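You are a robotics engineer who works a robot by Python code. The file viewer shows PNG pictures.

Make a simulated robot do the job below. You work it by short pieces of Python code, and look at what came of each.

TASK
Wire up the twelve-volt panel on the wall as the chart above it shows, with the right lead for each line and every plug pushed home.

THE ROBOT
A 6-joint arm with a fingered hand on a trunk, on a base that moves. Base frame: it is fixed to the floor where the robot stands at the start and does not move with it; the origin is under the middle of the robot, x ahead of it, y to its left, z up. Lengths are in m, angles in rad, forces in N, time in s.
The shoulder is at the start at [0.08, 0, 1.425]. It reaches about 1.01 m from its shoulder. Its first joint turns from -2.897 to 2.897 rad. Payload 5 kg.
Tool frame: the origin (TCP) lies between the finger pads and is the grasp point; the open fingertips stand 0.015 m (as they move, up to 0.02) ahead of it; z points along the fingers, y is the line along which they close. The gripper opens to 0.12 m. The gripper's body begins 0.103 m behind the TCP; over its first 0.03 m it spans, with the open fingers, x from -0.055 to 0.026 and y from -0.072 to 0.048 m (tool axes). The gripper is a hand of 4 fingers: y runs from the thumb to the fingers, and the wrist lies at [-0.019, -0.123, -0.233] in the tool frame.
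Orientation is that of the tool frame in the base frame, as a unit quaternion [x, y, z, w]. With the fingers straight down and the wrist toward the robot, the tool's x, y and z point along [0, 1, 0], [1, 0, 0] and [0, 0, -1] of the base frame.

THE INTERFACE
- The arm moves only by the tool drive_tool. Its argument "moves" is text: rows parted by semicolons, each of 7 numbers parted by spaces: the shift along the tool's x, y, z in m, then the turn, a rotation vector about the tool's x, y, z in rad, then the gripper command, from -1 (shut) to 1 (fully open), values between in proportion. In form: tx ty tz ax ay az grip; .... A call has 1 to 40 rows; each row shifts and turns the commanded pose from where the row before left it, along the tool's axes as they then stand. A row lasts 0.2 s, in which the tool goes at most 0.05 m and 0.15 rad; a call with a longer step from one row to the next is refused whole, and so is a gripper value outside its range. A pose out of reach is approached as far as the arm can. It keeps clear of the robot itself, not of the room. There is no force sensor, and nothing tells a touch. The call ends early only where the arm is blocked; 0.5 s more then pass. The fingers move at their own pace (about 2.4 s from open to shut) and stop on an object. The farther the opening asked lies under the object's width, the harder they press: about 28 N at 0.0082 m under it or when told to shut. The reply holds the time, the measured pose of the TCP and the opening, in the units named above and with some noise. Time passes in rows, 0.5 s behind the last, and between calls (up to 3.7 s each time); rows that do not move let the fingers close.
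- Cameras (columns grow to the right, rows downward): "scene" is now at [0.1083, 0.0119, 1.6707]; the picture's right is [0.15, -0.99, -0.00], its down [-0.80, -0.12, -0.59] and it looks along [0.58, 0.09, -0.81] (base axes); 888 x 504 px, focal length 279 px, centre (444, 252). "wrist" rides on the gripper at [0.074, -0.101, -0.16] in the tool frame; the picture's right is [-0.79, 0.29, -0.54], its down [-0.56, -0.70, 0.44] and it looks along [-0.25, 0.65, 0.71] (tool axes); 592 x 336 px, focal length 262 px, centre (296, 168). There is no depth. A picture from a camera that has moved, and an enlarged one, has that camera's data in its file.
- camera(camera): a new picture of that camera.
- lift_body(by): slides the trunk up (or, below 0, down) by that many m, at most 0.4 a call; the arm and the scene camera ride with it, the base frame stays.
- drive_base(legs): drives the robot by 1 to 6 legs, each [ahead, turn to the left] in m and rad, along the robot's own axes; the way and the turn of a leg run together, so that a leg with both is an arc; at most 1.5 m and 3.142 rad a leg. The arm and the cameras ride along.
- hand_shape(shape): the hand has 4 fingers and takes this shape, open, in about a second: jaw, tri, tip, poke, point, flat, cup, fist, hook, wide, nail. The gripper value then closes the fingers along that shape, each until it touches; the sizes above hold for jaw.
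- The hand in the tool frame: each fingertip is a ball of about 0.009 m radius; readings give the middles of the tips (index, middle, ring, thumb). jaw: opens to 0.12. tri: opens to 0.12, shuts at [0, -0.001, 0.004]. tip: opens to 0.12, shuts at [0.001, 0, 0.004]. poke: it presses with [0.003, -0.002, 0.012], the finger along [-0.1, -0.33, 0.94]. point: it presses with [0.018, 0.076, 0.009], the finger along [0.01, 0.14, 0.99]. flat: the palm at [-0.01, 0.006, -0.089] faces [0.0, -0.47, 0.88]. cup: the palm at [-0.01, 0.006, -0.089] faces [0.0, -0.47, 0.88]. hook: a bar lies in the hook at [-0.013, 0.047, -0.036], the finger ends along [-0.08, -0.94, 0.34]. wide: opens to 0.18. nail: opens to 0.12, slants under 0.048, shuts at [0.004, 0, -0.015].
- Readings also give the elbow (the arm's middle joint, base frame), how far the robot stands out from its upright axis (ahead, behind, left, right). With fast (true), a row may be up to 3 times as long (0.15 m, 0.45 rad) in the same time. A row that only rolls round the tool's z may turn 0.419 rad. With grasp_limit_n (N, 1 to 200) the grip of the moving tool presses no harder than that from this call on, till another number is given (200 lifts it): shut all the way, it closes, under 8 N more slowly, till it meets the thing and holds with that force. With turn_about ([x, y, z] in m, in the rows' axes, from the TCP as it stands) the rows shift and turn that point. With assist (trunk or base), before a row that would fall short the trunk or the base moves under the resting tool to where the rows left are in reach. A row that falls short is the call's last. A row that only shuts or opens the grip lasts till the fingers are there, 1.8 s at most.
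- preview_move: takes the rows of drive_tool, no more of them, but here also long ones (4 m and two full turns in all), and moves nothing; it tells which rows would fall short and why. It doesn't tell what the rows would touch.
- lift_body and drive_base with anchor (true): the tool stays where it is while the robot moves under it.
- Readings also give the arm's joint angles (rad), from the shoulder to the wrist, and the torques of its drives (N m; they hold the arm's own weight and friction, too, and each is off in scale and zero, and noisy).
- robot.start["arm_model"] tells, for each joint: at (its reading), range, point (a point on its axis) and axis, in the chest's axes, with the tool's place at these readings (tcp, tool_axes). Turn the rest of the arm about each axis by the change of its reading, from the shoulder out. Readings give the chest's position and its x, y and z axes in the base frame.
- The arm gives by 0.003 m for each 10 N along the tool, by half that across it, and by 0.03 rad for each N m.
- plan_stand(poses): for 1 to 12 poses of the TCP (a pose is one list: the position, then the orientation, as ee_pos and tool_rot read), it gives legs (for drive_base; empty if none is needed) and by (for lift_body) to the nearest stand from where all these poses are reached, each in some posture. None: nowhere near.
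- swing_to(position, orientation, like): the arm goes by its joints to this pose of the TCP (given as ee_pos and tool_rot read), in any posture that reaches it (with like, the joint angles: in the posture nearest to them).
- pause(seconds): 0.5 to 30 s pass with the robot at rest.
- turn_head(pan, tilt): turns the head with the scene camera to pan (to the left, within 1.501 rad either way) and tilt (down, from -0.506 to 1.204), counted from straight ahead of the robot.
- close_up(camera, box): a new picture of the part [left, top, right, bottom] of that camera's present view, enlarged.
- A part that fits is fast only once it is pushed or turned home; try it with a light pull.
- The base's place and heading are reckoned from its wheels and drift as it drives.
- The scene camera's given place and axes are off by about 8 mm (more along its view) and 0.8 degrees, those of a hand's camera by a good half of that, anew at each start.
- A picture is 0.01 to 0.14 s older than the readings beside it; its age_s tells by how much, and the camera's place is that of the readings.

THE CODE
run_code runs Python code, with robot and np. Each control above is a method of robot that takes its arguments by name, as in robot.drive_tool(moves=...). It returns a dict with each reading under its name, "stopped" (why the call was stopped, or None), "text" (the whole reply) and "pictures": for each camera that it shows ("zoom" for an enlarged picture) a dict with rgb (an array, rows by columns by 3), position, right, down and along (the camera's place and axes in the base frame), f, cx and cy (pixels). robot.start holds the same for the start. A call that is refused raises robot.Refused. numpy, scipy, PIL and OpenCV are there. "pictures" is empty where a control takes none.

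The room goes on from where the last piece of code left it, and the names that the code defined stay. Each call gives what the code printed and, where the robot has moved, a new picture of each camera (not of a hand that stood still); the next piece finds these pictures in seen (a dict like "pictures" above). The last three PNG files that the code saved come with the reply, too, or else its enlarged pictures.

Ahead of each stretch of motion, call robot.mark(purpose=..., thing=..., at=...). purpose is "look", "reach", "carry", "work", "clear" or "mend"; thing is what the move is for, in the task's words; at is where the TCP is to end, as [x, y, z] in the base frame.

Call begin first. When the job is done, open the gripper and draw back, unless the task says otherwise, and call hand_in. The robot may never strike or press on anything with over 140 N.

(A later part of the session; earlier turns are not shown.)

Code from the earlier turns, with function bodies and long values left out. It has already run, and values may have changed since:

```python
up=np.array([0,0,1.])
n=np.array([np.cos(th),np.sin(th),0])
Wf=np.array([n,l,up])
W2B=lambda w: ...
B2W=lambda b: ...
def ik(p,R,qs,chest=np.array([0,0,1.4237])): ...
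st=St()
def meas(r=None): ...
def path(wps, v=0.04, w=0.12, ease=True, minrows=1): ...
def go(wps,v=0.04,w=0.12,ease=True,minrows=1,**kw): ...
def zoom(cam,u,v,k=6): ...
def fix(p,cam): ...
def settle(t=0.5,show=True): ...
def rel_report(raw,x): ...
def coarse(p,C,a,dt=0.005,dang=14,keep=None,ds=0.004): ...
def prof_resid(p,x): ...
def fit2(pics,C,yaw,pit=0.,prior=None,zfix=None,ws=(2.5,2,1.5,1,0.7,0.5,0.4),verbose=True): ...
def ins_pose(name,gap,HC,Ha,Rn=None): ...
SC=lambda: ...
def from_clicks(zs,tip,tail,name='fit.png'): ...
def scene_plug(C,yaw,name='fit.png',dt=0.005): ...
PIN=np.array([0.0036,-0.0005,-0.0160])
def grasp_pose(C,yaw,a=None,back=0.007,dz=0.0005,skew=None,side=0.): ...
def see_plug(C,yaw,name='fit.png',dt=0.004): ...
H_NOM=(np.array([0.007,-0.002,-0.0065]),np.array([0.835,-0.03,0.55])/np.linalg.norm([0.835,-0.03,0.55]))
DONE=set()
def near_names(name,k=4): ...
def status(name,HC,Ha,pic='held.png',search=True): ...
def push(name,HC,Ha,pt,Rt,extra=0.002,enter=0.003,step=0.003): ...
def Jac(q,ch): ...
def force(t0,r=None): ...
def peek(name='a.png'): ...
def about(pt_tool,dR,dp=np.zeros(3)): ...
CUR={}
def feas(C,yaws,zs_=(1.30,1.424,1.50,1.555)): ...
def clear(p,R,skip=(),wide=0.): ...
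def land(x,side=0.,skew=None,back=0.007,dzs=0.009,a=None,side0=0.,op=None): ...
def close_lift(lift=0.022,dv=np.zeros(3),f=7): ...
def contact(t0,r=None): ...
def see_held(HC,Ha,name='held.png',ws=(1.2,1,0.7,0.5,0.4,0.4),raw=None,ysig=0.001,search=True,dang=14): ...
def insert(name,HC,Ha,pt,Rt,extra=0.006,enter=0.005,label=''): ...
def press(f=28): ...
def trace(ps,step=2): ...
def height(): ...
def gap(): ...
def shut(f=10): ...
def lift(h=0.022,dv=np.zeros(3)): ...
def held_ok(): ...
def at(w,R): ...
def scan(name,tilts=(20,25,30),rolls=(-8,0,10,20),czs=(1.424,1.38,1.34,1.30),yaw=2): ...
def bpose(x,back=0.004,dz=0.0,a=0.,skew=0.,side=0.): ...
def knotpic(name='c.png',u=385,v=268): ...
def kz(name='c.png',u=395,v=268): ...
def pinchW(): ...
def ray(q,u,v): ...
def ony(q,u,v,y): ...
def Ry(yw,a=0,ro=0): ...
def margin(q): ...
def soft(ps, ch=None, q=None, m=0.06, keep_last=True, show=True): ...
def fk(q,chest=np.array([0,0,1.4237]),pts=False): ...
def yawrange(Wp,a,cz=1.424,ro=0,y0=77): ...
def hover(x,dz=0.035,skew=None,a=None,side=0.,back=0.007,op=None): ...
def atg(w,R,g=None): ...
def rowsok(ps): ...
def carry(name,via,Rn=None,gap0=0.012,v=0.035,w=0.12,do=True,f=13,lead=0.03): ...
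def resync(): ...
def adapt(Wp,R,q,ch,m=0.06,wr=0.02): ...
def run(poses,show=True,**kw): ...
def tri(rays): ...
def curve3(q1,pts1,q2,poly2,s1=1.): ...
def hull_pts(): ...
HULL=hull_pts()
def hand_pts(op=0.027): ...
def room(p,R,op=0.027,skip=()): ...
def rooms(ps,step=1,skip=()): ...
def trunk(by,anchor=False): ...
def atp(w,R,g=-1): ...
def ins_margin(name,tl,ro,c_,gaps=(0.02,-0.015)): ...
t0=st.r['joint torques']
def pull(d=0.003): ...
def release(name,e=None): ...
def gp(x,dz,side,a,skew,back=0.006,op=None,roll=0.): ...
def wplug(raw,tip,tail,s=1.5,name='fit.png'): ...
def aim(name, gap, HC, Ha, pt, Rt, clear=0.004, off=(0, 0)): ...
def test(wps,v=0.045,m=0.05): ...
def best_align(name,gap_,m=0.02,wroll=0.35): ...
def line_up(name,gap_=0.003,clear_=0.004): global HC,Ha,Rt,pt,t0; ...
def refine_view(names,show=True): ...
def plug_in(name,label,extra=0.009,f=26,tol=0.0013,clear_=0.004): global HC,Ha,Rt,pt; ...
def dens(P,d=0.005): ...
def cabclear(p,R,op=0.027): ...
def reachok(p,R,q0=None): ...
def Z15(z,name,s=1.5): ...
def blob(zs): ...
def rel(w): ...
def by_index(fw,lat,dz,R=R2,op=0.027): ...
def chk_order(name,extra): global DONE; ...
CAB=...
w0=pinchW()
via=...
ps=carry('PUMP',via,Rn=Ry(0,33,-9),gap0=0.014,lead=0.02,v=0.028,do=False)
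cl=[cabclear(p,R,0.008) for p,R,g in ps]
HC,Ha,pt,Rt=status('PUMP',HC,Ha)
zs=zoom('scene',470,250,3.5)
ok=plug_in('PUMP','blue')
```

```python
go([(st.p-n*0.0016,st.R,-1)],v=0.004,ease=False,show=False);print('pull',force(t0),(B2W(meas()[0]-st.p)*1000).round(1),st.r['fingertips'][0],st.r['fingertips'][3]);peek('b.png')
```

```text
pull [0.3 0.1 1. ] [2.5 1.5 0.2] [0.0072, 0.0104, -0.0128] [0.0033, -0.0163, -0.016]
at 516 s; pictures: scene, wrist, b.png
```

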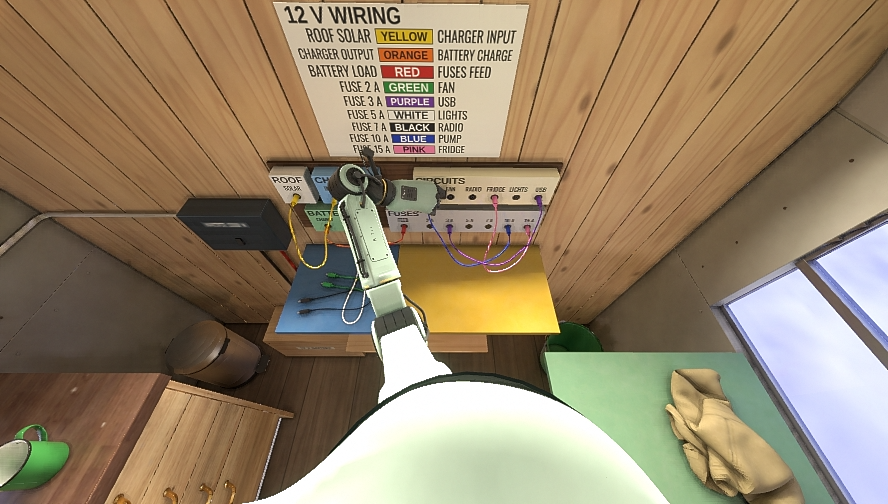

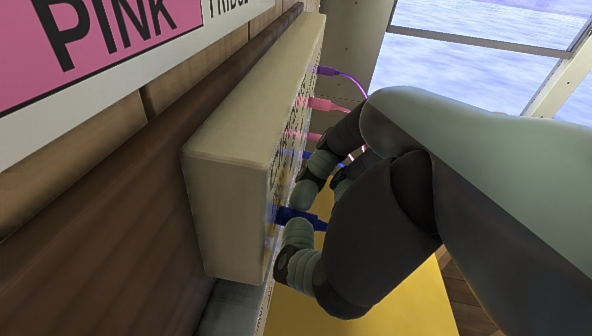

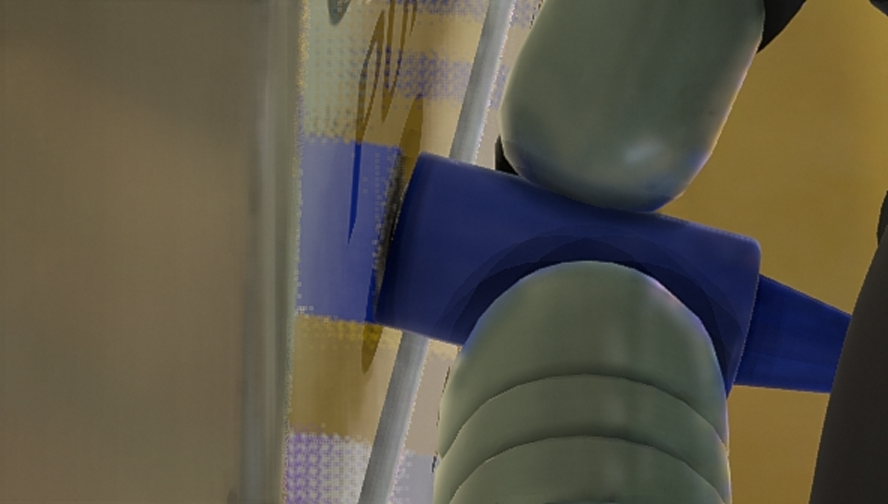

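```python
press(26)
```

```text
pressed [12.1 -0.7  0.7] [-3.9  1.   1.9] [0.0057, 0.0106, -0.0124] [0.0, -0.0145, -0.0177]
at 517 s; pictures: scene, wrist, a.png
```

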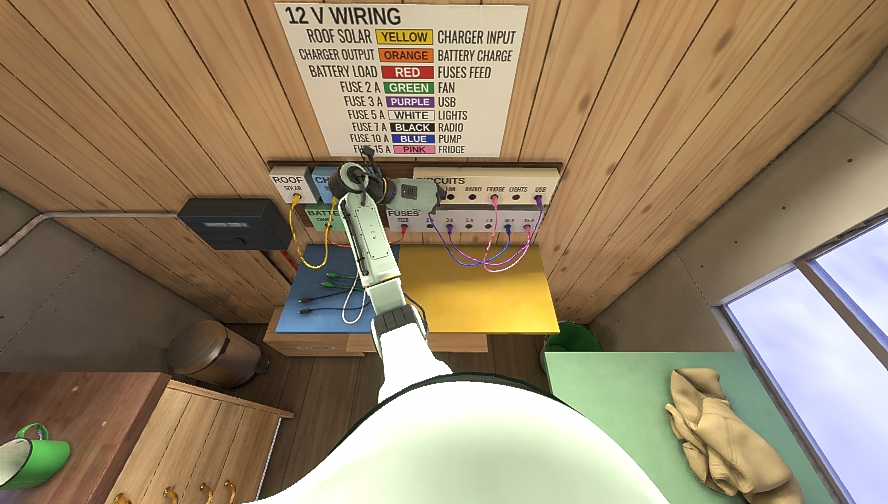

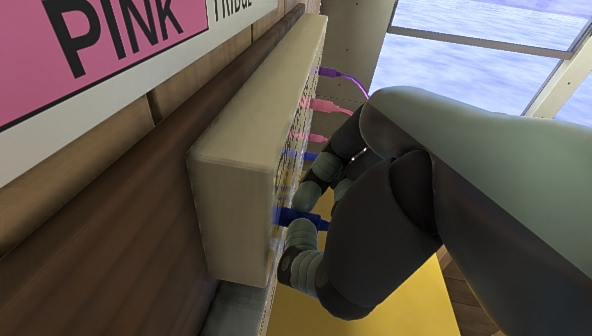

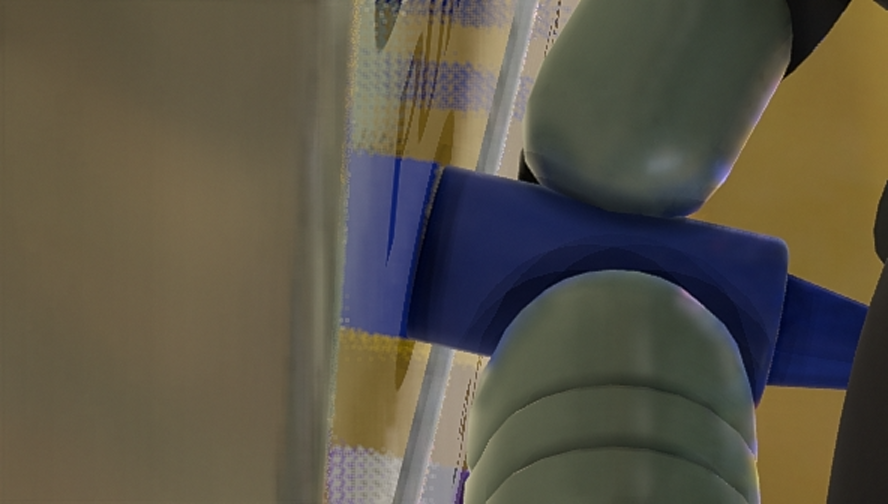

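```python
DONE.add('PUMP');release('PUMP');CUR.pop('blue2',None)
w0=pinchW()
ps=soft(path([atg(w0+[-0.024,0,0.028],st.R),atg((0.60,0.075,1.15),Ry(14,32,-4)),atg((0.53,0.17,1.07),Ry(52,28)),atg((0.52,0.26,0.96),Ry(82,22))],v=0.04,w=0.12))
rooms(ps,skip=('PUMP',));assert rowsok(ps)
robot.mark(purpose='reach',thing='green lead',at=atg((0.62,0.29,0.83),Ry(85,15))[0].round(3).tolist())
run(ps);settle(0.5,False)
rawA=robot.camera(camera='wrist')['pictures']['wrist'];Z15(rawA,'w.png',2.5)
zsA=zoom('scene',350,250,4);Z15(zsA,'s.png')
```

```text
lean [0, 0, 0, 0, 0, 0, 0, 0, 0, 0, 0, 0, 0, 0, 0, 0, 0] max dq [0.02 0.08 0.   0.17 0.08 0.08 0.09] end q [-0.7   0.    0.    2.05 -0.16 -1.33  0.8 ]
clearances (mm,row) {'circuits': (10, 0)}
t 523.0 W [0.5221 0.2626 0.9432] err mm [ 1.2  0.  -0.6] rot err [-0.0015 -0.0008  0.0006] open 0.0271 q [-0.7   0.    0.    2.04 -0.16 -1.32  0.8 ] chestz 1.4377
at 523 s; pictures: scene, wrist, w.png, s.png
```

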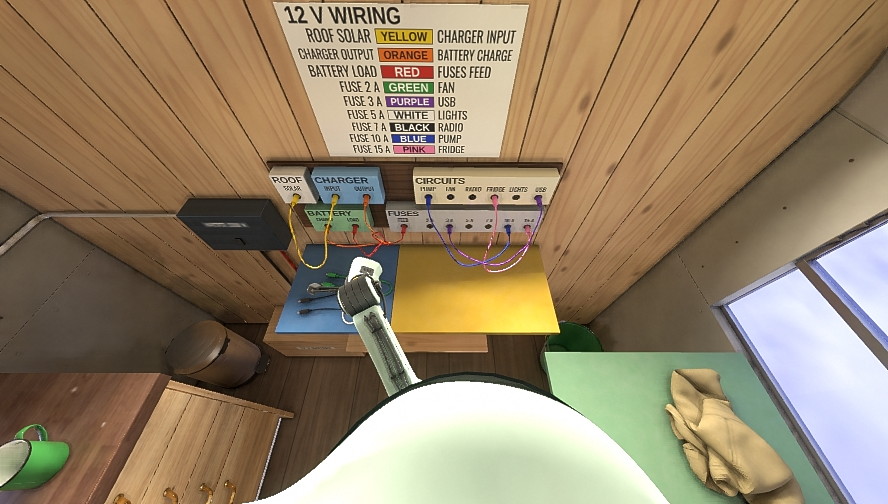

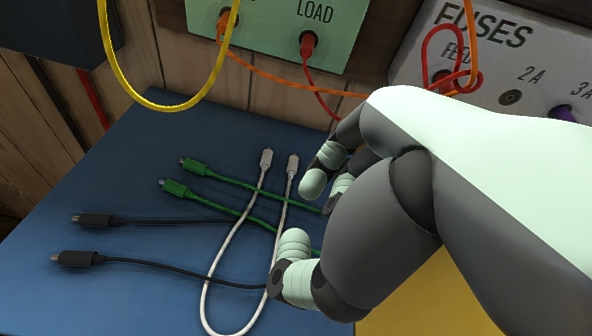

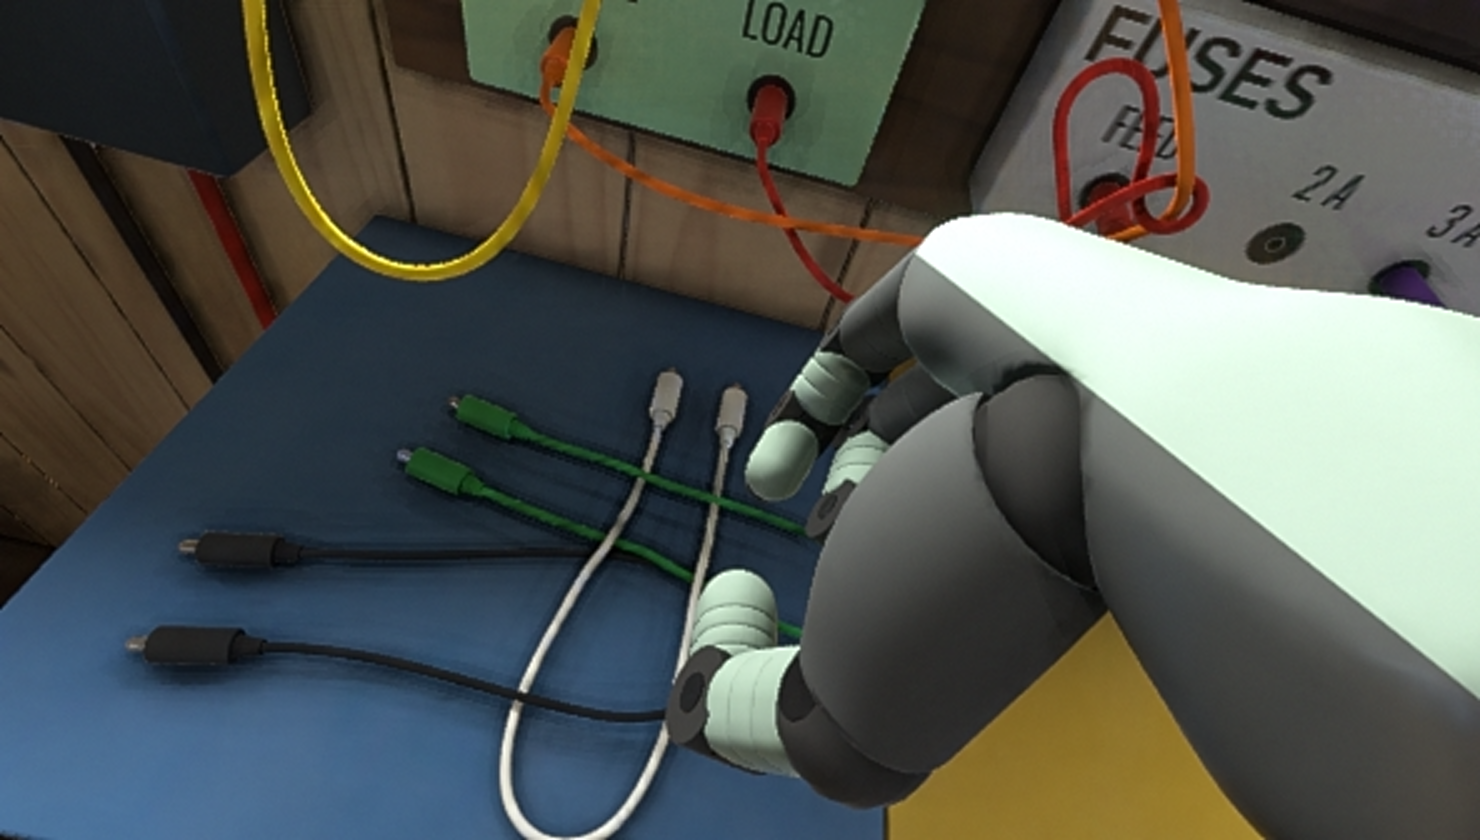

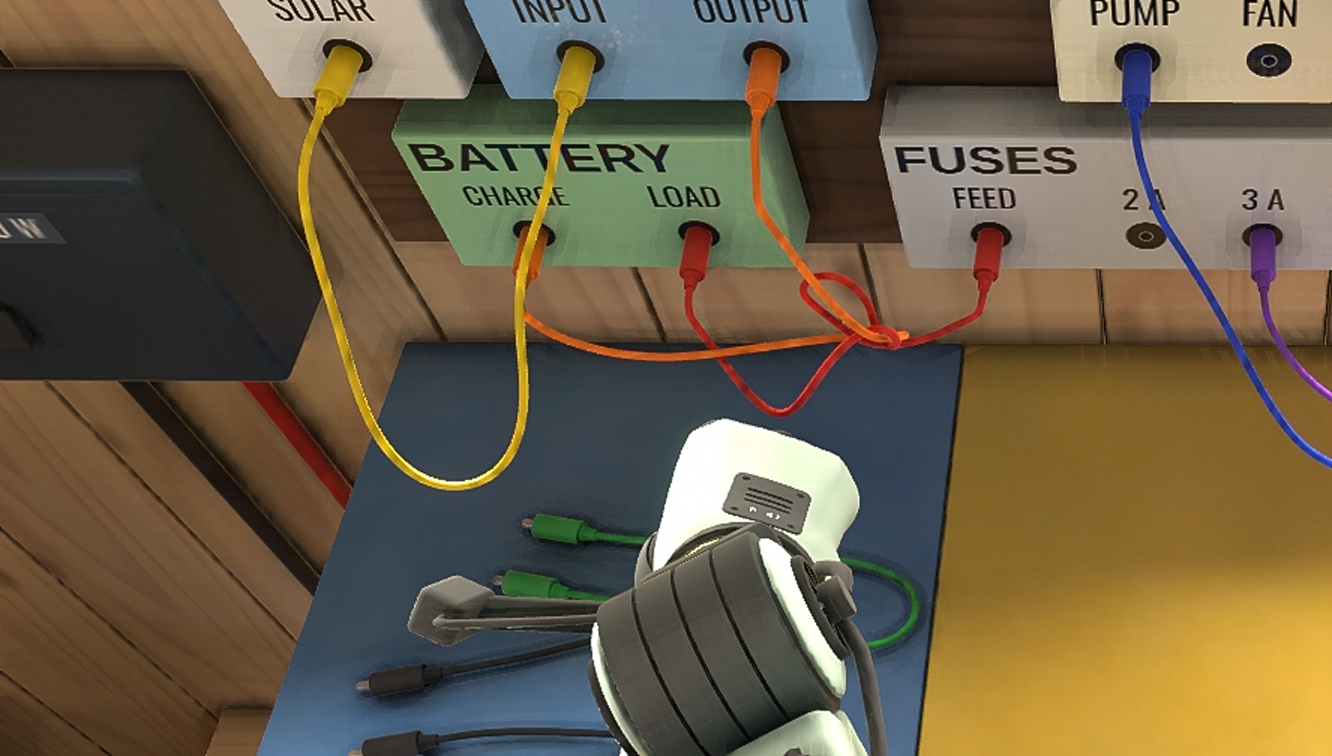

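```python
qs=fix(zsA,'scene');qw=fix(rawA,'wrist')
yw_=np.array([(250,-20),(255,30),(265,100),(290,175),(335,235),(385,266),(425,273),(470,260),(515,220),(550,150),(575,75),(592,0),(596,-20)])/2.5
Y=curve3(qs,[(325,280),(345,360),(375,430),(410,472),(450,486),(490,477),(518,435),(523,370),(520,300)],qw,yw_,1.5);print(Y)
O=curve3(qs,[(535,322),(580,345),(650,356),(720,353),(780,345)],qw,np.array([(548,100),(575,135),(630,172),(700,203),(780,222),(860,235),(920,241),(1000,243)])/2.5,1.5);print(O)
Rd=curve3(qs,[(690,310),(712,345),(735,378),(755,400)],qw,np.array([(762,150),(770,190),(788,230),(815,270),(850,298),(880,315)])/2.5,1.5);print(Rd)
for a,b in [((888,336),(1175,203)),((835,277),(1115,65)),((805,290),(1062,130))]:
    print(B2W(tri([ray(qs,a[0]/1.5,a[1]/1.5),ray(qw,b[0]/2.5,b[1]/2.5)])).round(3))
print(curve3(qs,[(775,232),(800,265),(830,300),(865,332)],qw,np.array([(1160,-60),(1172,0),(1180,80),(1186,150),(1183,200),(1165,225),(1120,240)])/2.5,1.5))
```

```text
[[1.076 0.804 0.518 0.   ]
 [0.803 0.592 0.767 0.011]
 [0.648 0.468 0.91  0.011]
 [0.574 0.405 0.979 0.004]
 [0.561 0.381 0.985 0.   ]
 [0.565 0.362 0.987 0.   ]
 [0.59  0.354 0.988 0.   ]
 [0.594 0.336 1.037 0.   ]
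 [0.629 0.342 1.046 0.001]]
[[0.663 0.364 0.986 0.   ]
 [0.653 0.34  0.979 0.   ]
 [0.651 0.304 0.973 0.   ]
 [0.653 0.268 0.973 0.   ]
 [0.657 0.237 0.975 0.   ]]
[[0.671 0.284 0.986 0.   ]
 [0.657 0.273 0.974 0.   ]
 [0.639 0.258 0.969 0.   ]
 [0.624 0.245 0.97  0.   ]]
[0.615 0.165 1.037]
[0.637 0.191 1.058]
[0.633 0.203 1.045]
[[0.63  0.207 1.092 0.008]
 [0.621 0.199 1.083 0.   ]
 [0.613 0.187 1.067 0.   ]
 [0.608 0.173 1.049 0.   ]]
at 523 s; pictures: none, as the robot has not moved
```

```python
from scipy.spatial import ConvexHull
HEQ=ConvexHull(np.array(HULL)[:,:3]).equations
CABL={'yellow':dens([(0.686,0.426,1.116),(0.64,0.43,1.10),(0.60,0.428,1.05),(0.574,0.41,0.995),(0.561,0.381,0.985),(0.568,0.36,0.992),(0.594,0.336,1.037),(0.63,0.32,1.09),(0.686,0.314,1.116)]),
 'orange':dens([(0.686,0.379,0.986),(0.663,0.364,0.984),(0.653,0.34,0.979),(0.651,0.304,0.973),(0.653,0.25,0.975),(0.635,0.19,1.01),(0.61,0.165,1.04),(0.621,0.199,1.083),(0.686,0.224,1.116)]),
 'red':dens([(0.686,0.289,0.986),(0.657,0.273,0.974),(0.639,0.258,0.969),(0.622,0.243,0.97),(0.61,0.22,0.98),(0.615,0.18,1.03),(0.63,0.155,1.02),(0.66,0.135,0.99),(0.686,0.129,0.986)])}
def cabclear(p,R,op=0.027,cab=None):
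    H=hand_pts(op)[len(HULL):];X=np.array([B2W(p+R@h[:3]) for h in H]);out={}
    for k,C in (CAB if cab is None else cab).items():
        d=(np.linalg.norm(X[:,None]-C[None],axis=2)-H[:,3:4]-0.0023).min()
        T=(C@Wf-p)@R;dh=((T@HEQ[:,:3].T+HEQ[:,3]).max(1)).min()-0.0023
        out[k]=(int(round(d*1000)),int(round(dh*1000)))
    return out
for k in ['green1','green2','white1','white2','black1','black2']:
    CUR[k]=scene_plug(CUR[k][:3],CUR[k][3],None) if k in('green1','black1') else CUR[k]
c_=np.array(st.r['chest position']);qn=np.array(st.r['joint angles'])
for k,sks in (('green1',(10,15,20,25)),('green2',(-10,0,10)),('white1',(-15,0,15))):
  for sk in sks:
    for tl in (28,33):
        p,R,g=gp(CUR[k],0.002,0,np.radians(tl),np.radians(sk),back=0.005);q_,e=ik(p,R,qn,c_)
        print(k,sk,tl,cabclear(p,R,cab=CABL),room(p,R),clear(p,R,skip=(k,)),round(margin(q_),2))
```

```text
W [0.6311 0.3932 0.8281] yaw 79.3 pit -0.0 n [(59, 12)] med 0.16 sd [0.2 0.4 0. ] [1.  0.1] dr -0.02
W [0.5331 0.4588 0.8281] yaw 100.9 pit -0.0 n [(66, 15)] med 0.19 sd [0.2 0.3 0. ] [0.9 0.1] dr -0.15
green1 10 28 {'yellow': (20, 20), 'orange': (90, 20), 'red': (66, 31)} {} [('green2', 'thb', -0.9), ('green2', 'thbm', -10.7), ('green2', 'thbI', 0.3)] 1.14
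green1 10 33 {'yellow': (21, 35), 'orange': (88, 18), 'red': (58, 35)} {} [('green2', 'thb', -0.9), ('green2', 'thbm', -10.3), ('green2', 'thbI', 0.4)] 1.13
green1 15 28 {'yellow': (19, 25), 'orange': (81, 19), 'red': (53, 23)} {} [('green2', 'thb', -0.4), ('green2', 'thbm', -7.8), ('green2', 'thbI', 1.2)] 1.12
green1 15 33 {'yellow': (21, 39), 'orange': (73, 16), 'red': (44, 26)} {} [('green2', 'thb', -0.4), ('green2', 'thbm', -7.9), ('green2', 'thbI', 0.7)] 1.11
green1 20 28 {'yellow': (19, 29), 'orange': (66, 17), 'red': (39, 13)} {} [('green2', 'thb', 0.3), ('green2', 'thbm', -6.6), ('green2', 'thbI', 1.4)] 1.1
green1 20 33 {'yellow': (21, 44), 'orange': (57, 15), 'red': (30, 17)} {} [('green2', 'thb', 0.3), ('green2', 'thbm', -6.7), ('green2', 'thbI', 1.2)] 1.08
green1 25 28 {'yellow': (19, 33), 'orange': (51, 14), 'red': (25, 4)} {} [('green2', 'thb', 1.3), ('green2', 'thbm', -5.2), ('green2', 'thbI', 2.7)] 1.06
green1 25 33 {'yellow': (21, 48), 'orange': (42, 12), 'red': (15, 8)} {} [('green2', 'thb', 1.3), ('green2', 'thbm', -5.3), ('green2', 'thbI', 2.7)] 1.04
green2 -10 28 {'yellow': (63, 12), 'orange': (88, 51), 'red': (115, 85)} {} [('green1', 'idx', 0.9), ('green1', 'idxm', -5.2), ('green1', 'idxD', -4.2)] 1.1
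green2 -10 33 {'yellow': (63, 26), 'orange': (89, 47), 'red': (115, 87)} {} [('green1', 'idx', 0.9), ('green1', 'idxm', -5.3), ('green1', 'idxD', -4.1)] 1.19
green2 0 28 {'yellow': (60, 12), 'orange': (89, 52), 'red': (119, 72)} {} [('green1', 'idx', 0.6), ('green1', 'idxm', -5.9), ('green1', 'idxD', -4.7), ('green1', 'midP', 1.8)] 1.19
green2 0 33 {'yellow': (60, 27), 'orange': (90, 49), 'red': (118, 76)} {} [('green1', 'idx', 0.6), ('green1', 'idxm', -6.0), ('green1', 'idxD', -5.1), ('green1', 'midP', 0.5)] 1.26
green2 10 28 {'yellow': (58, 14), 'orange': (90, 51), 'red': (104, 59)} {} [('green1', 'idx', 1.0), ('green1', 'idxm', -5.8), ('green1', 'idxD', -4.7), ('green1', 'midP', -0.7)] 1.24
green2 10 33 {'yellow': (58, 29), 'orange': (91, 49), 'red': (98, 63)} {} [('green1', 'idx', 1.0), ('green1', 'idxm', -5.9), ('green1', 'idxD', -5.1), ('green1', 'midP', -2.7)] 1.25
white1 -15 28 {'yellow': (-19, 7), 'orange': (15, 21), 'red': (74, 25)} {'battery': 21, 'CHARGE': 11} [('white2', 'idx', 0.9), ('white2', 'idxm', -4.9), ('white2', 'idxD', -2.2)] 0.11
white1 -15 33 {'yellow': (-9, 9), 'orange': (21, 34), 'red': (76, 30)} {'CHARGE': 17} [('white2', 'idx', 0.9), ('white2', 'idxm', -4.9), ('white2', 'idxD', -1.9)] 0.03
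white1 0 28 {'yellow': (-16, 6), 'orange': (24, 23), 'red': (75, 20)} {'CHARGE': 23} [('white2', 'idx', 0.4), ('white2', 'idxm', -6.0), ('white2', 'idxD', -4.7), ('white2', 'midP', 1.4)] 0.17
white1 0 33 {'yellow': (-6, 6), 'orange': (31, 35), 'red': (76, 24)} {} [('white2', 'idx', 0.4), ('white2', 'idxm', -6.2), ('white2', 'idxD', -5.1), ('white2', 'midP', 0.1)] 0.16
white1 15 28 {'yellow': (-2, 14), 'orange': (34, 16), 'red': (78, 16)} {} [('white2', 'idx', 1.4), ('white2', 'idxm', -5.5), ('white2', 'idxD', -4.7), ('white2', 'midP', -2.7)] 0.6
white1 15 33 {'yellow': (7, 13), 'orange': (41, 26), 'red': (79, 19)} {} [('white2', 'idx', 1.5), ('white2', 'idxm', -5.7), ('white2', 'idxD', -5.1), ('white2', 'midP', -3.5)] 0.52
at 523 s; pictures: 1363_zoom.png, 1365_zoom.png
```

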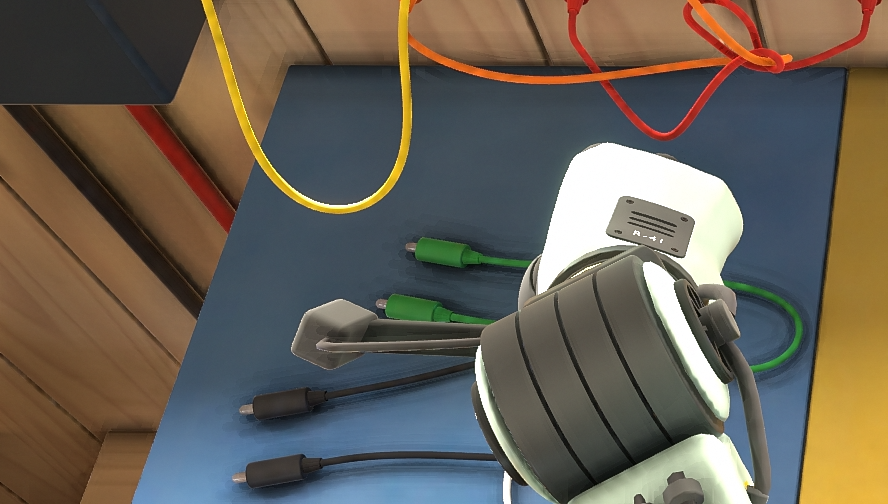

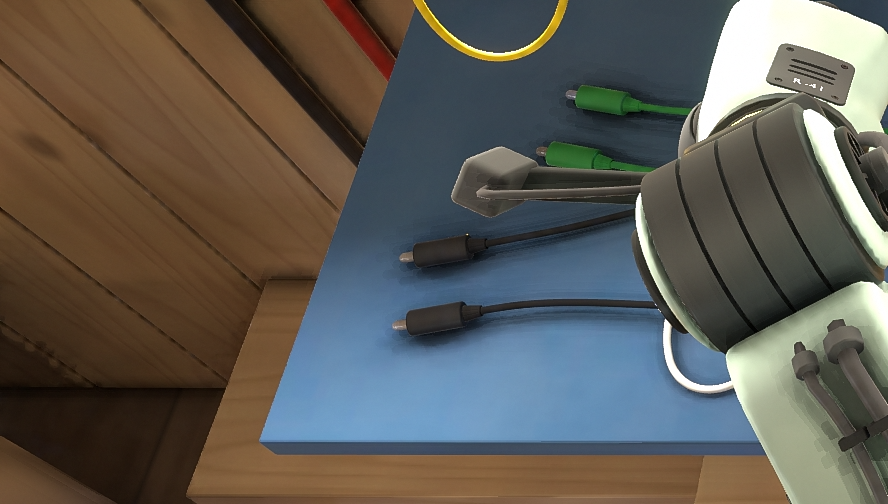

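```python
g1=CUR['green1'];print(B2W(CUR['green2'][:3]),np.degrees(CUR['green2'][3]))
def worst(p,R,skip,wide=0.): 
    c=clear(p,R,skip=skip,wide=wide);return min([x[2] for x in c]+[3])
for sk in (0,10,20):
  for op in (0.027,):
    row=[]
    for side in (0,-0.005,-0.01,-0.015,-0.02,-0.025,-0.03):
        for dz in np.arange(0.003,0.02,0.0005):
            p,R,g=gp(g1,dz,side,np.radians(31),np.radians(sk),back=0.005)
            if worst(p,R,('green1',))>=0: break
        p,R,g=gp(g1,dz,side,np.radians(31),np.radians(sk),back=0.005)
        row.append((int(side*1000),round(dz*1000,1),cabclear(p,R,cab=CABL)['yellow']))
    print(sk,row)
```

```text
[0.5925 0.4009 0.8281] 79.12333742639748
0 [(0, np.float64(14.5), (26, 15)), (-5, np.float64(13.0), (21, 16)), (-10, np.float64(10.5), (16, 17)), (-15, np.float64(9.0), (11, 18)), (-20, np.float64(8.5), (7, 18)), (-25, np.float64(6.0), (1, 20)), (-30, np.float64(3.0), (-4, 21))]
10 [(0, np.float64(14.0), (25, 23)), (-5, np.float64(12.5), (20, 25)), (-10, np.float64(9.0), (14, 27)), (-15, np.float64(6.0), (8, 30)), (-20, np.float64(4.5), (4, 31)), (-25, np.float64(3.0), (-1, 33)), (-30, np.float64(3.0), (-5, 33))]
20 [(0, np.float64(11.0), (23, 33)), (-5, np.float64(8.0), (17, 36)), (-10, np.float64(3.0), (12, 40)), (-15, np.float64(3.0), (8, 42)), (-20, np.float64(3.0), (4, 43)), (-25, np.float64(3.0), (0, 45)), (-30, np.float64(3.0), (-4, 46))]
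at 523 s; pictures: none, as the robot has not moved
```

```python
SKg=np.radians(21);A31_=np.radians(31.5)
for side in (-0.003,-0.006,-0.009,-0.012,-0.015):
    for dz in np.arange(0.003,0.02,0.0005):
        p,R,g=gp(g1,dz,side,A31_,SKg,back=0.003)
        if worst(p,R,('green1',))>=0: break
    print(side,round(dz*1000,1))
hp=gp(g1,0.019,-0.002,A31_,SKg,back=0.003);wh=B2W(hp[0]+hp[1]@PIN);print(wh)
ps=soft(path([atg((0.545,0.345,0.89),Ry(96,29)),atg(wh+[-0.04,-0.007,0.005],hp[1]),hp],v=0.022))
rooms(ps);cl=[cabclear(p,R,cab=CABL) for p,R,g in ps];print({k:(min(c[k][0] for c in cl),min(c[k][1] for c in cl)) for k in cl[0]});print([clear(p,R) for p,R,g in ps])
```

```text
-0.003 10.5
-0.006 8.0
-0.009 4.5
-0.012 3.0
-0.015 3.0
[0.6325 0.3898 0.8471]
lean [0, 0, 0, 0, 0, 0, 0, 0, 0, 0, 0, 0] max dq [0.01 0.05 0.   0.11 0.06 0.07 0.06] end q [-0.65  0.37  0.    1.16  0.31 -0.75  0.37]
clearances (mm,row) {}
{'yellow': (23, 26), 'orange': (50, 2), 'red': (32, 2)}
[[], [], [], [], [], [], [], [], [], [], [], []]
at 523 s; pictures: none, as the robot has not moved
```

```python
robot.mark(purpose='reach',thing='first plug of the green lead',at=gp(g1,0,-0.012,A31_,SKg,back=0.003)[0].round(3).tolist())
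run(ps);settle(0.5,False)
raw=zoom('wrist',290,225,3);Z15(raw,'w.png')
xw,raw2=see_plug(g1[:3],g1[3],'fit.png',dt=0.004);rel_report(raw2,xw)
zs=zoom('scene',345,260,4);Z15(zs,'s.png')
```

```text
t 526.3 W [0.6344 0.3948 0.831 ] err mm [ 2.4 -0.3 -0.5] rot err [-0.001  -0.002  -0.0002] open 0.0271 q [-0.65  0.37  0.    1.16  0.3  -0.75  0.37] chestz 1.4377
W [0.6288 0.3927 0.8281] yaw 79.4 pit -0.0 n [(65, 22)] med 0.17 sd [0.1 0.1 0. ] [0.4 0.1] dr -0.03
tip 0 fwd/left/up mm [  8.3 -24.7  17.8]
tip 3 fwd/left/up mm [-11.1  18.   18. ]
at 527 s; pictures: scene, wrist, w.png, fit.png, s.png
```

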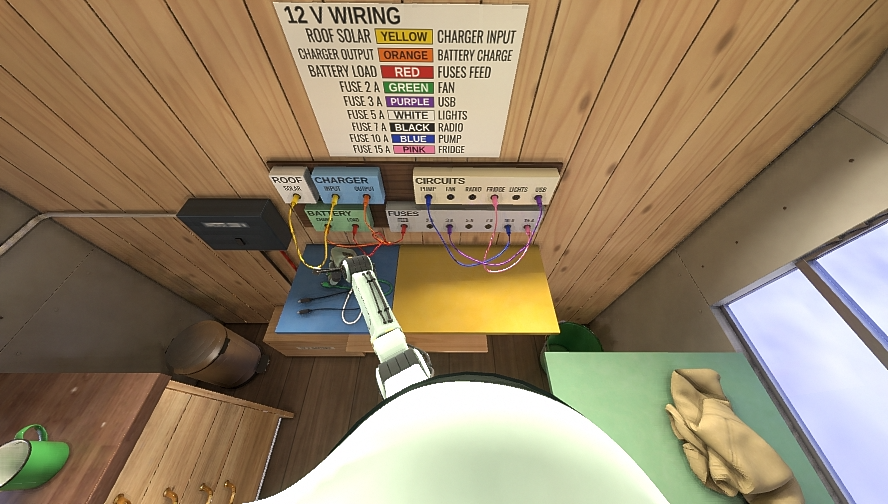

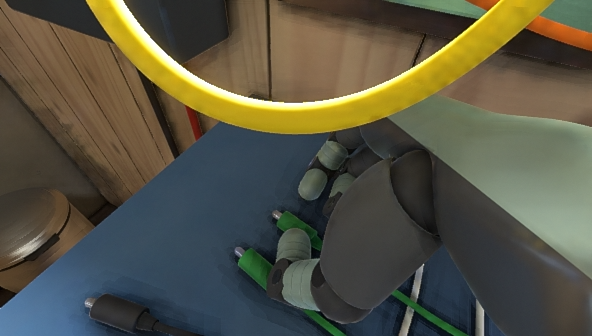

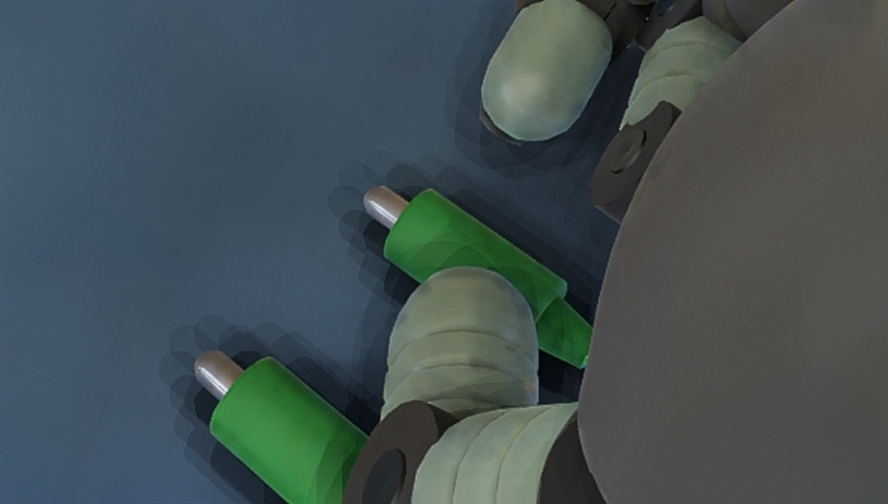

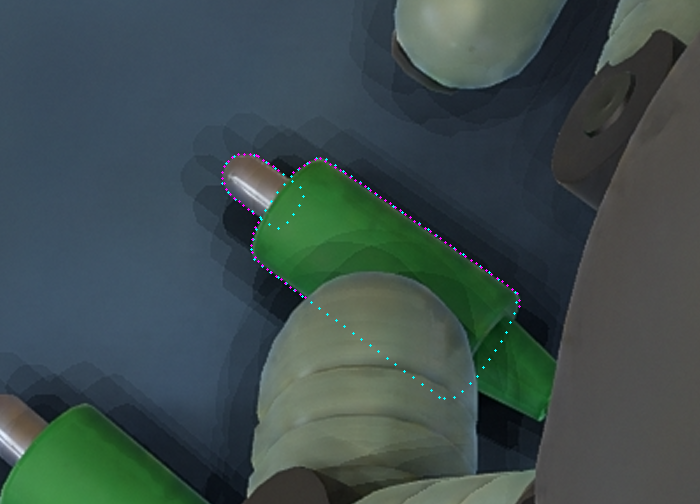

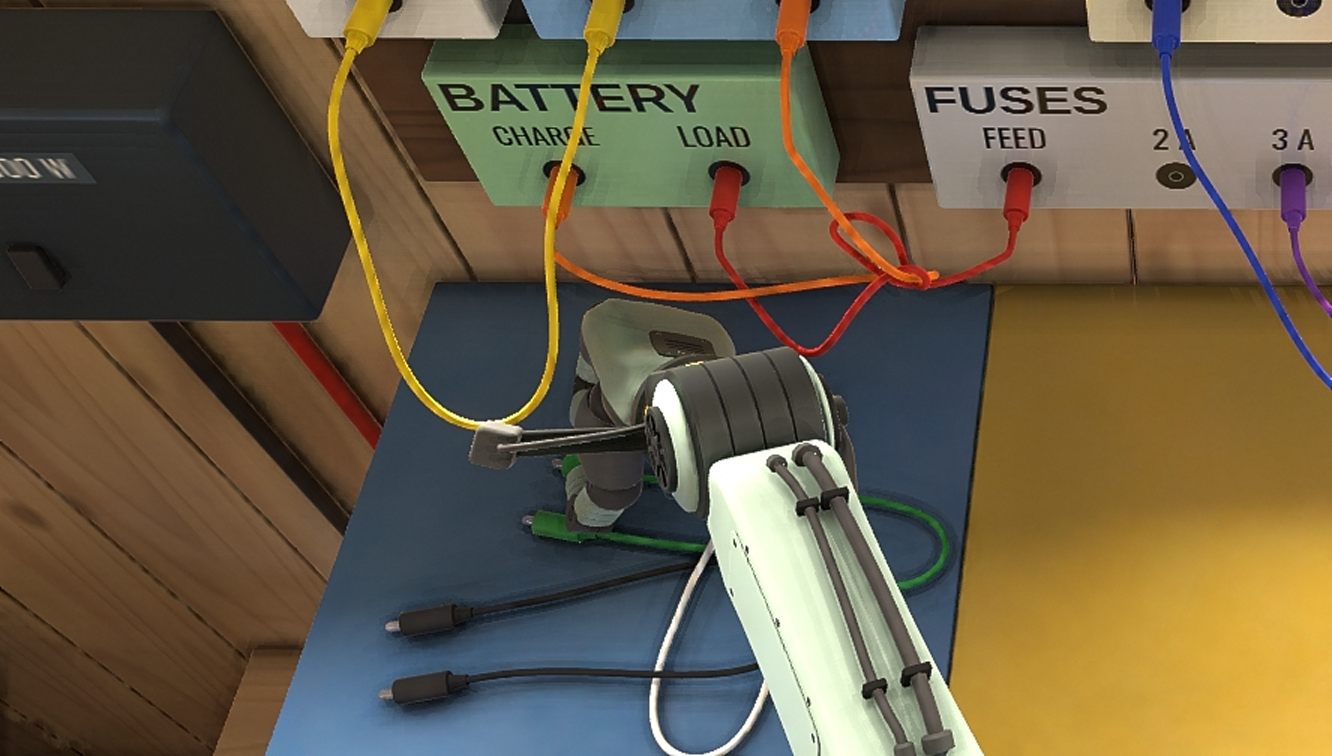

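```python
go([gp(xw,0.011,-0.004,A31_,SKg,back=0.003),gp(xw,0.006,-0.009,A31_,SKg,back=0.003),gp(xw,0.003,-0.013,A31_,SKg,back=0.003),gp(xw,0.0,-0.013,A31_,SKg,back=0.003)],v=0.005,ease=False)
h=height()
raw=zoom('wrist',290,225,3);Z15(raw,'w.png')
xw2,raw2=see_plug(xw[:3]+W2B([0.007,0,0]),xw[3],'fit.png',dt=0.006);rel_report(raw2,xw2)
```

```text
t 528.1 W [0.6422 0.3931 0.8158] err mm [1.7 0.4 3.3] rot err [0.0006 0.0044 0.0023] open 0.0271 q [-0.64  0.4   0.    1.06  0.35 -0.7   0.32] chestz 1.4382
pinch height over plug axis 4.2 [-2.41, 21.19, -1.4, 10.06, -0.21, 1.11, -0.47]
W [0.6369 0.3928 0.8281] yaw 82.8 pit -0.0 n [(74, 22)] med 0.25 sd [0.1 0.1 0. ] [0.4 0.1] dr -0.00
tip 0 fwd/left/up mm [  5.  -28.5   2.6]
tip 3 fwd/left/up mm [-10.5  15.8   3.2]
at 528 s; pictures: scene, wrist, w.png, fit.png
```

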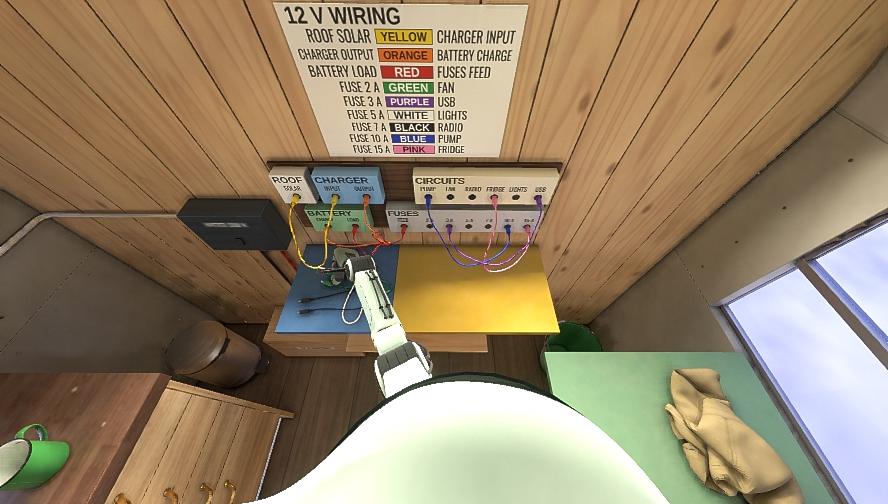

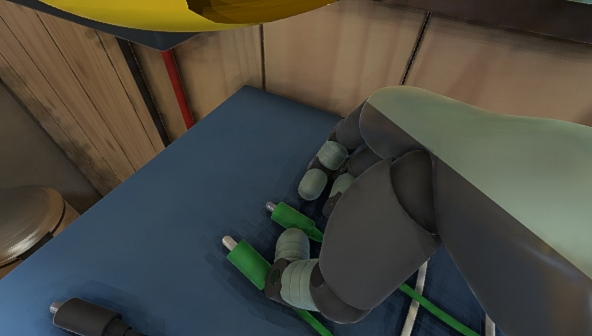

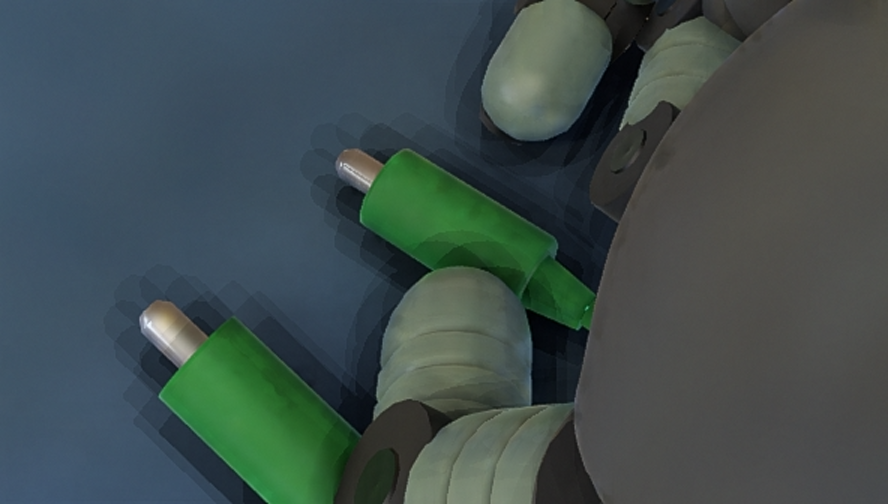

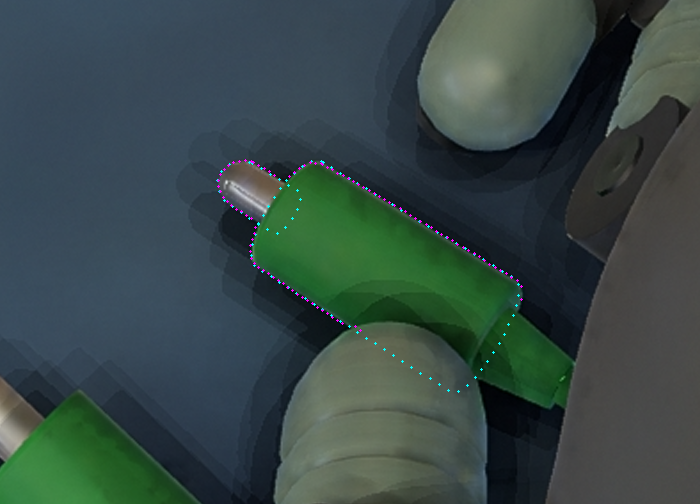

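```python
ok=shut(10);print(ok)
if gap()>0.029: run([(st.p+up*0.0005*j,st.R,-1.0) for j in(1,2,3)],show=False);print(gap())
HC,Ha=see_held(*H_NOM,'held.png');print('line z at pinch x %.1f'%((HC[2]-(HC[0]-0.0036)*Ha[2]/Ha[0])*1000))
raw=zoom('wrist',290,225,3);Z15(raw,'w.png')
```

```text
shut 0.7 s, tips apart 35.0
tips apart 26.9
True
W [0.6368 0.3921 0.8276] yaw 97.0 pit -1.1 n [(51, 24)] med 0.22 sd [0.4 0.3 0.7] [0.8 1.3] dr -0.11
HC [  5.9  -4.1 -12.2] tilt 32.4 skew 3.3 pin [25.6 -2.7  0.2] ym -4.0 s -3.8 cam clear 30
line z at pinch x -13.7
at 530 s; pictures: scene, wrist, held.png, w.png
```

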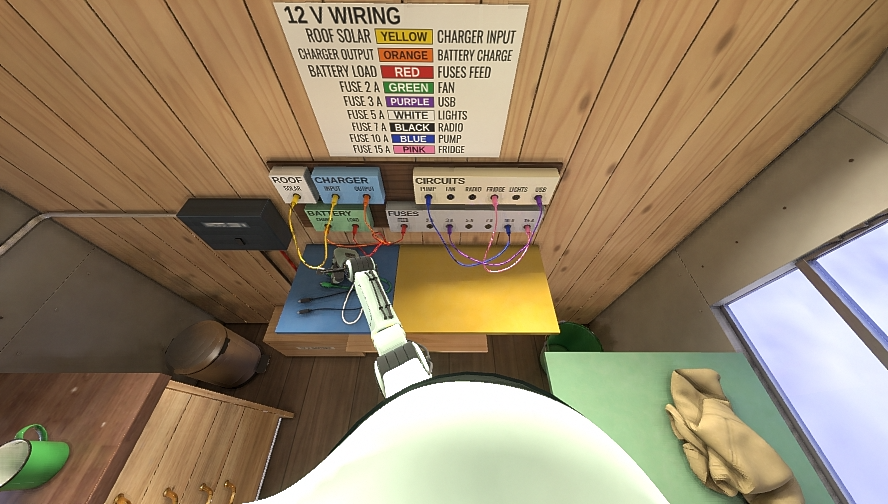

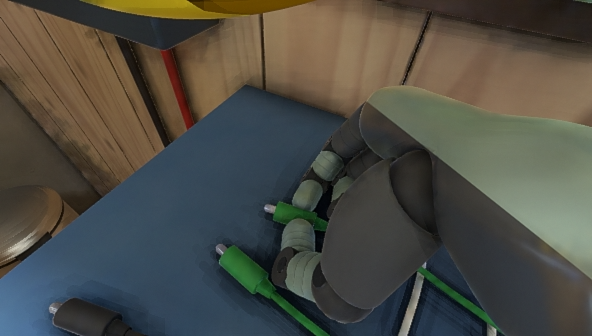

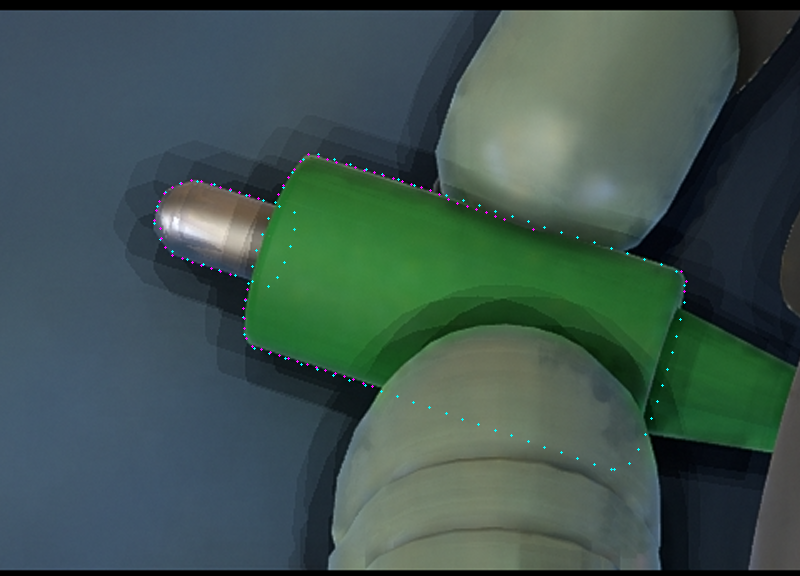

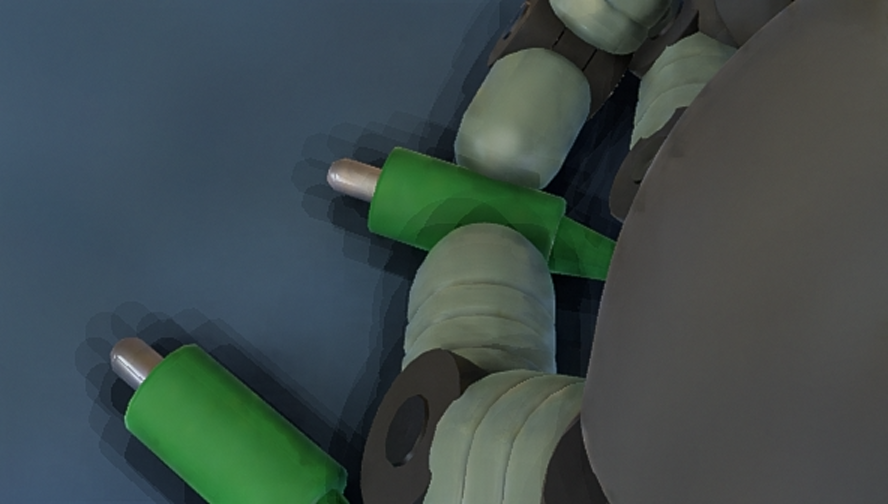

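```python
CAB=dict(CABL);CAB['blue']=dens([(0.686,0.044,1.116),(0.64,0.04,1.09),(0.612,0.02,1.03),(0.597,-0.02,0.96),(0.59,-0.07,0.925)])
CAB['purple']=dens([(0.686,-0.02,0.986),(0.645,-0.03,0.965),(0.615,-0.08,0.93),(0.60,-0.16,0.925)])
CUR.pop('green1',None);w0=pinchW()
via=[atg(w0+[-0.008,0,0.016],st.R),atg((0.575,0.37,0.862),Ry(90,31)),atg((0.535,0.27,0.92),Ry(62,31)),atg((0.525,0.13,0.975),Ry(22,31)),atg((0.585,0.066,0.992),Ry(2,31))]
ps=carry('2A',via,Rn=Ry(0,31),gap0=0.014,lead=0.02,v=0.026,do=False)
rooms(ps)
for i,(p,R,g) in enumerate(ps): print(i,B2W(p+R@PIN).round(3),{k:v for k,v in cabclear(p,R,0.008).items() if min(v)<25})
p,R=ins_pose('2A',-0.01,HC,Ha,Ry(0,31));print(room(p,R,0.008),cabclear(p,R,0.008))
```

```text
lean [0, 0, 0, 0, 0, 0, 0, 0, 0, 0, 0, 0, 0, 0, 0, 0, 0, 0, 0, 0, 0, 0, 0, 0, 0] max dq [0.05 0.08 0.   0.14 0.12 0.08 0.17] end q [-0.5   0.31  0.    1.65 -0.77 -1.61  1.87]
clearances (mm,row) {'3A': (16, 24)}
0 [0.637 0.387 0.839] {'yellow': (16, 37), 'orange': (48, 4), 'red': (25, 3)}
1 [0.625 0.387 0.85 ] {'orange': (61, 6), 'red': (43, 7)}
2 [0.6   0.381 0.855] {'orange': (63, 23)}
3 [0.578 0.372 0.861] {}
4 [0.566 0.36  0.869] {}
5 [0.556 0.344 0.88 ] {}
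6 [0.547 0.323 0.892] {}
7 [0.541 0.301 0.904] {}
8 [0.536 0.279 0.916] {}
9 [0.534 0.258 0.926] {}
10 [0.531 0.236 0.935] {}
11 [0.529 0.214 0.945] {}
12 [0.528 0.191 0.954] {}
13 [0.526 0.169 0.962] {}
14 [0.525 0.148 0.969] {}
15 [0.525 0.129 0.975] {}
16 [0.532 0.11  0.981] {}
17 [0.548 0.092 0.987] {}
18 [0.569 0.076 0.991] {}
19 [0.588 0.064 0.992] {'blue': (20, 28)}
20 [0.609 0.054 0.991] {'blue': (1, 15)}
21 [0.632 0.045 0.989] {'blue': (-5, -2)}
22 [0.655 0.041 0.988] {'blue': (0, -16)}
23 [0.674 0.04  0.988] {'blue': (15, -28), 'purple': (22, 64)}
24 [0.683 0.04  0.988] {'blue': (24, -33), 'purple': (20, 59)}
{'fuses': 7, '3A': 11} {'yellow': (138, 153), 'orange': (52, 38), 'red': (34, 43), 'blue': (46, -26), 'purple': (16, 46)}
at 530 s; pictures: none, as the robot has not moved
```

```python
via=[atg(w0+[-0.008,0,0.016],st.R),atg((0.575,0.37,0.862),Ry(90,31)),atg((0.535,0.27,0.92),Ry(62,31)),atg((0.53,0.14,0.975),Ry(22,31)),atg((0.58,0.082,0.992),Ry(3,31)),atg((0.635,0.068,0.992),Ry(1,31))]
ps=carry('2A',via,Rn=Ry(0,31),gap0=0.014,lead=0.014,v=0.024,do=False)
rooms(ps);cl=[cabclear(p,R,0.008) for p,R,g in ps];print({k:(min(c[k][0] for c in cl),min(c[k][1] for c in cl)) for k in cl[0]})
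robot.mark(purpose='carry',thing='first plug of the green lead to 2 A',at=ps[-1][0].round(3).tolist())
run(ps,grasp_limit_n=14);settle(0.5,False);print(gap())
HC,Ha,pt,Rt=status('2A',HC,Ha)
zs=zoom('scene',385,260,3.5);Z15(zs,'s.png')
```

```text
lean [0, 0, 0, 0, 0, 0, 0, 0, 0, 0, 0, 0, 0, 0, 0, 0, 0, 0, 0, 0, 0, 0, 0, 0, 0, 0] max dq [0.05 0.08 0.   0.13 0.12 0.08 0.16] end q [-0.5   0.31  0.    1.65 -0.77 -1.61  1.87]
clearances (mm,row) {'3A': (16, 25)}
{'yellow': (16, 26), 'orange': (43, 4), 'red': (22, 3), 'blue': (-5, -33), 'purple': (20, 59)}
t 535.6 W [0.6903 0.0398 0.9735] err mm [ 1.7 -0.3  0.9] rot err [ 0.0026  0.0011 -0.0005] open 0.0041 q [-0.5   0.32  0.    1.65 -0.77 -1.61  1.87] chestz 1.4376
0.026699999999999998
sockets [('2A', np.float64(1.2)), ('5A', np.float64(0.9))] shift [ 0.4 -1.2 -1.1] vs cmd [ 1.  -0.1  0.7]
W [0.6887 0.0447 0.9845] yaw 5.8 pit 6.6 n [(46, 26)] med 0.21 sd [0.3 0.4 0.7] [0.8 1.3] dr -0.19
HC [ 5.2 -3.7 -8.7] tilt 25.8 skew -2.5 pin [26.1 -4.7  1.4] ym -4.5 s -4.7 cam clear 3
PIN vs 2A fwd/left/up mm [-12.1   1.9   0. ] yaw 5.8 pitch 6.6
at 536 s; pictures: scene, wrist, held.png, s.png
```

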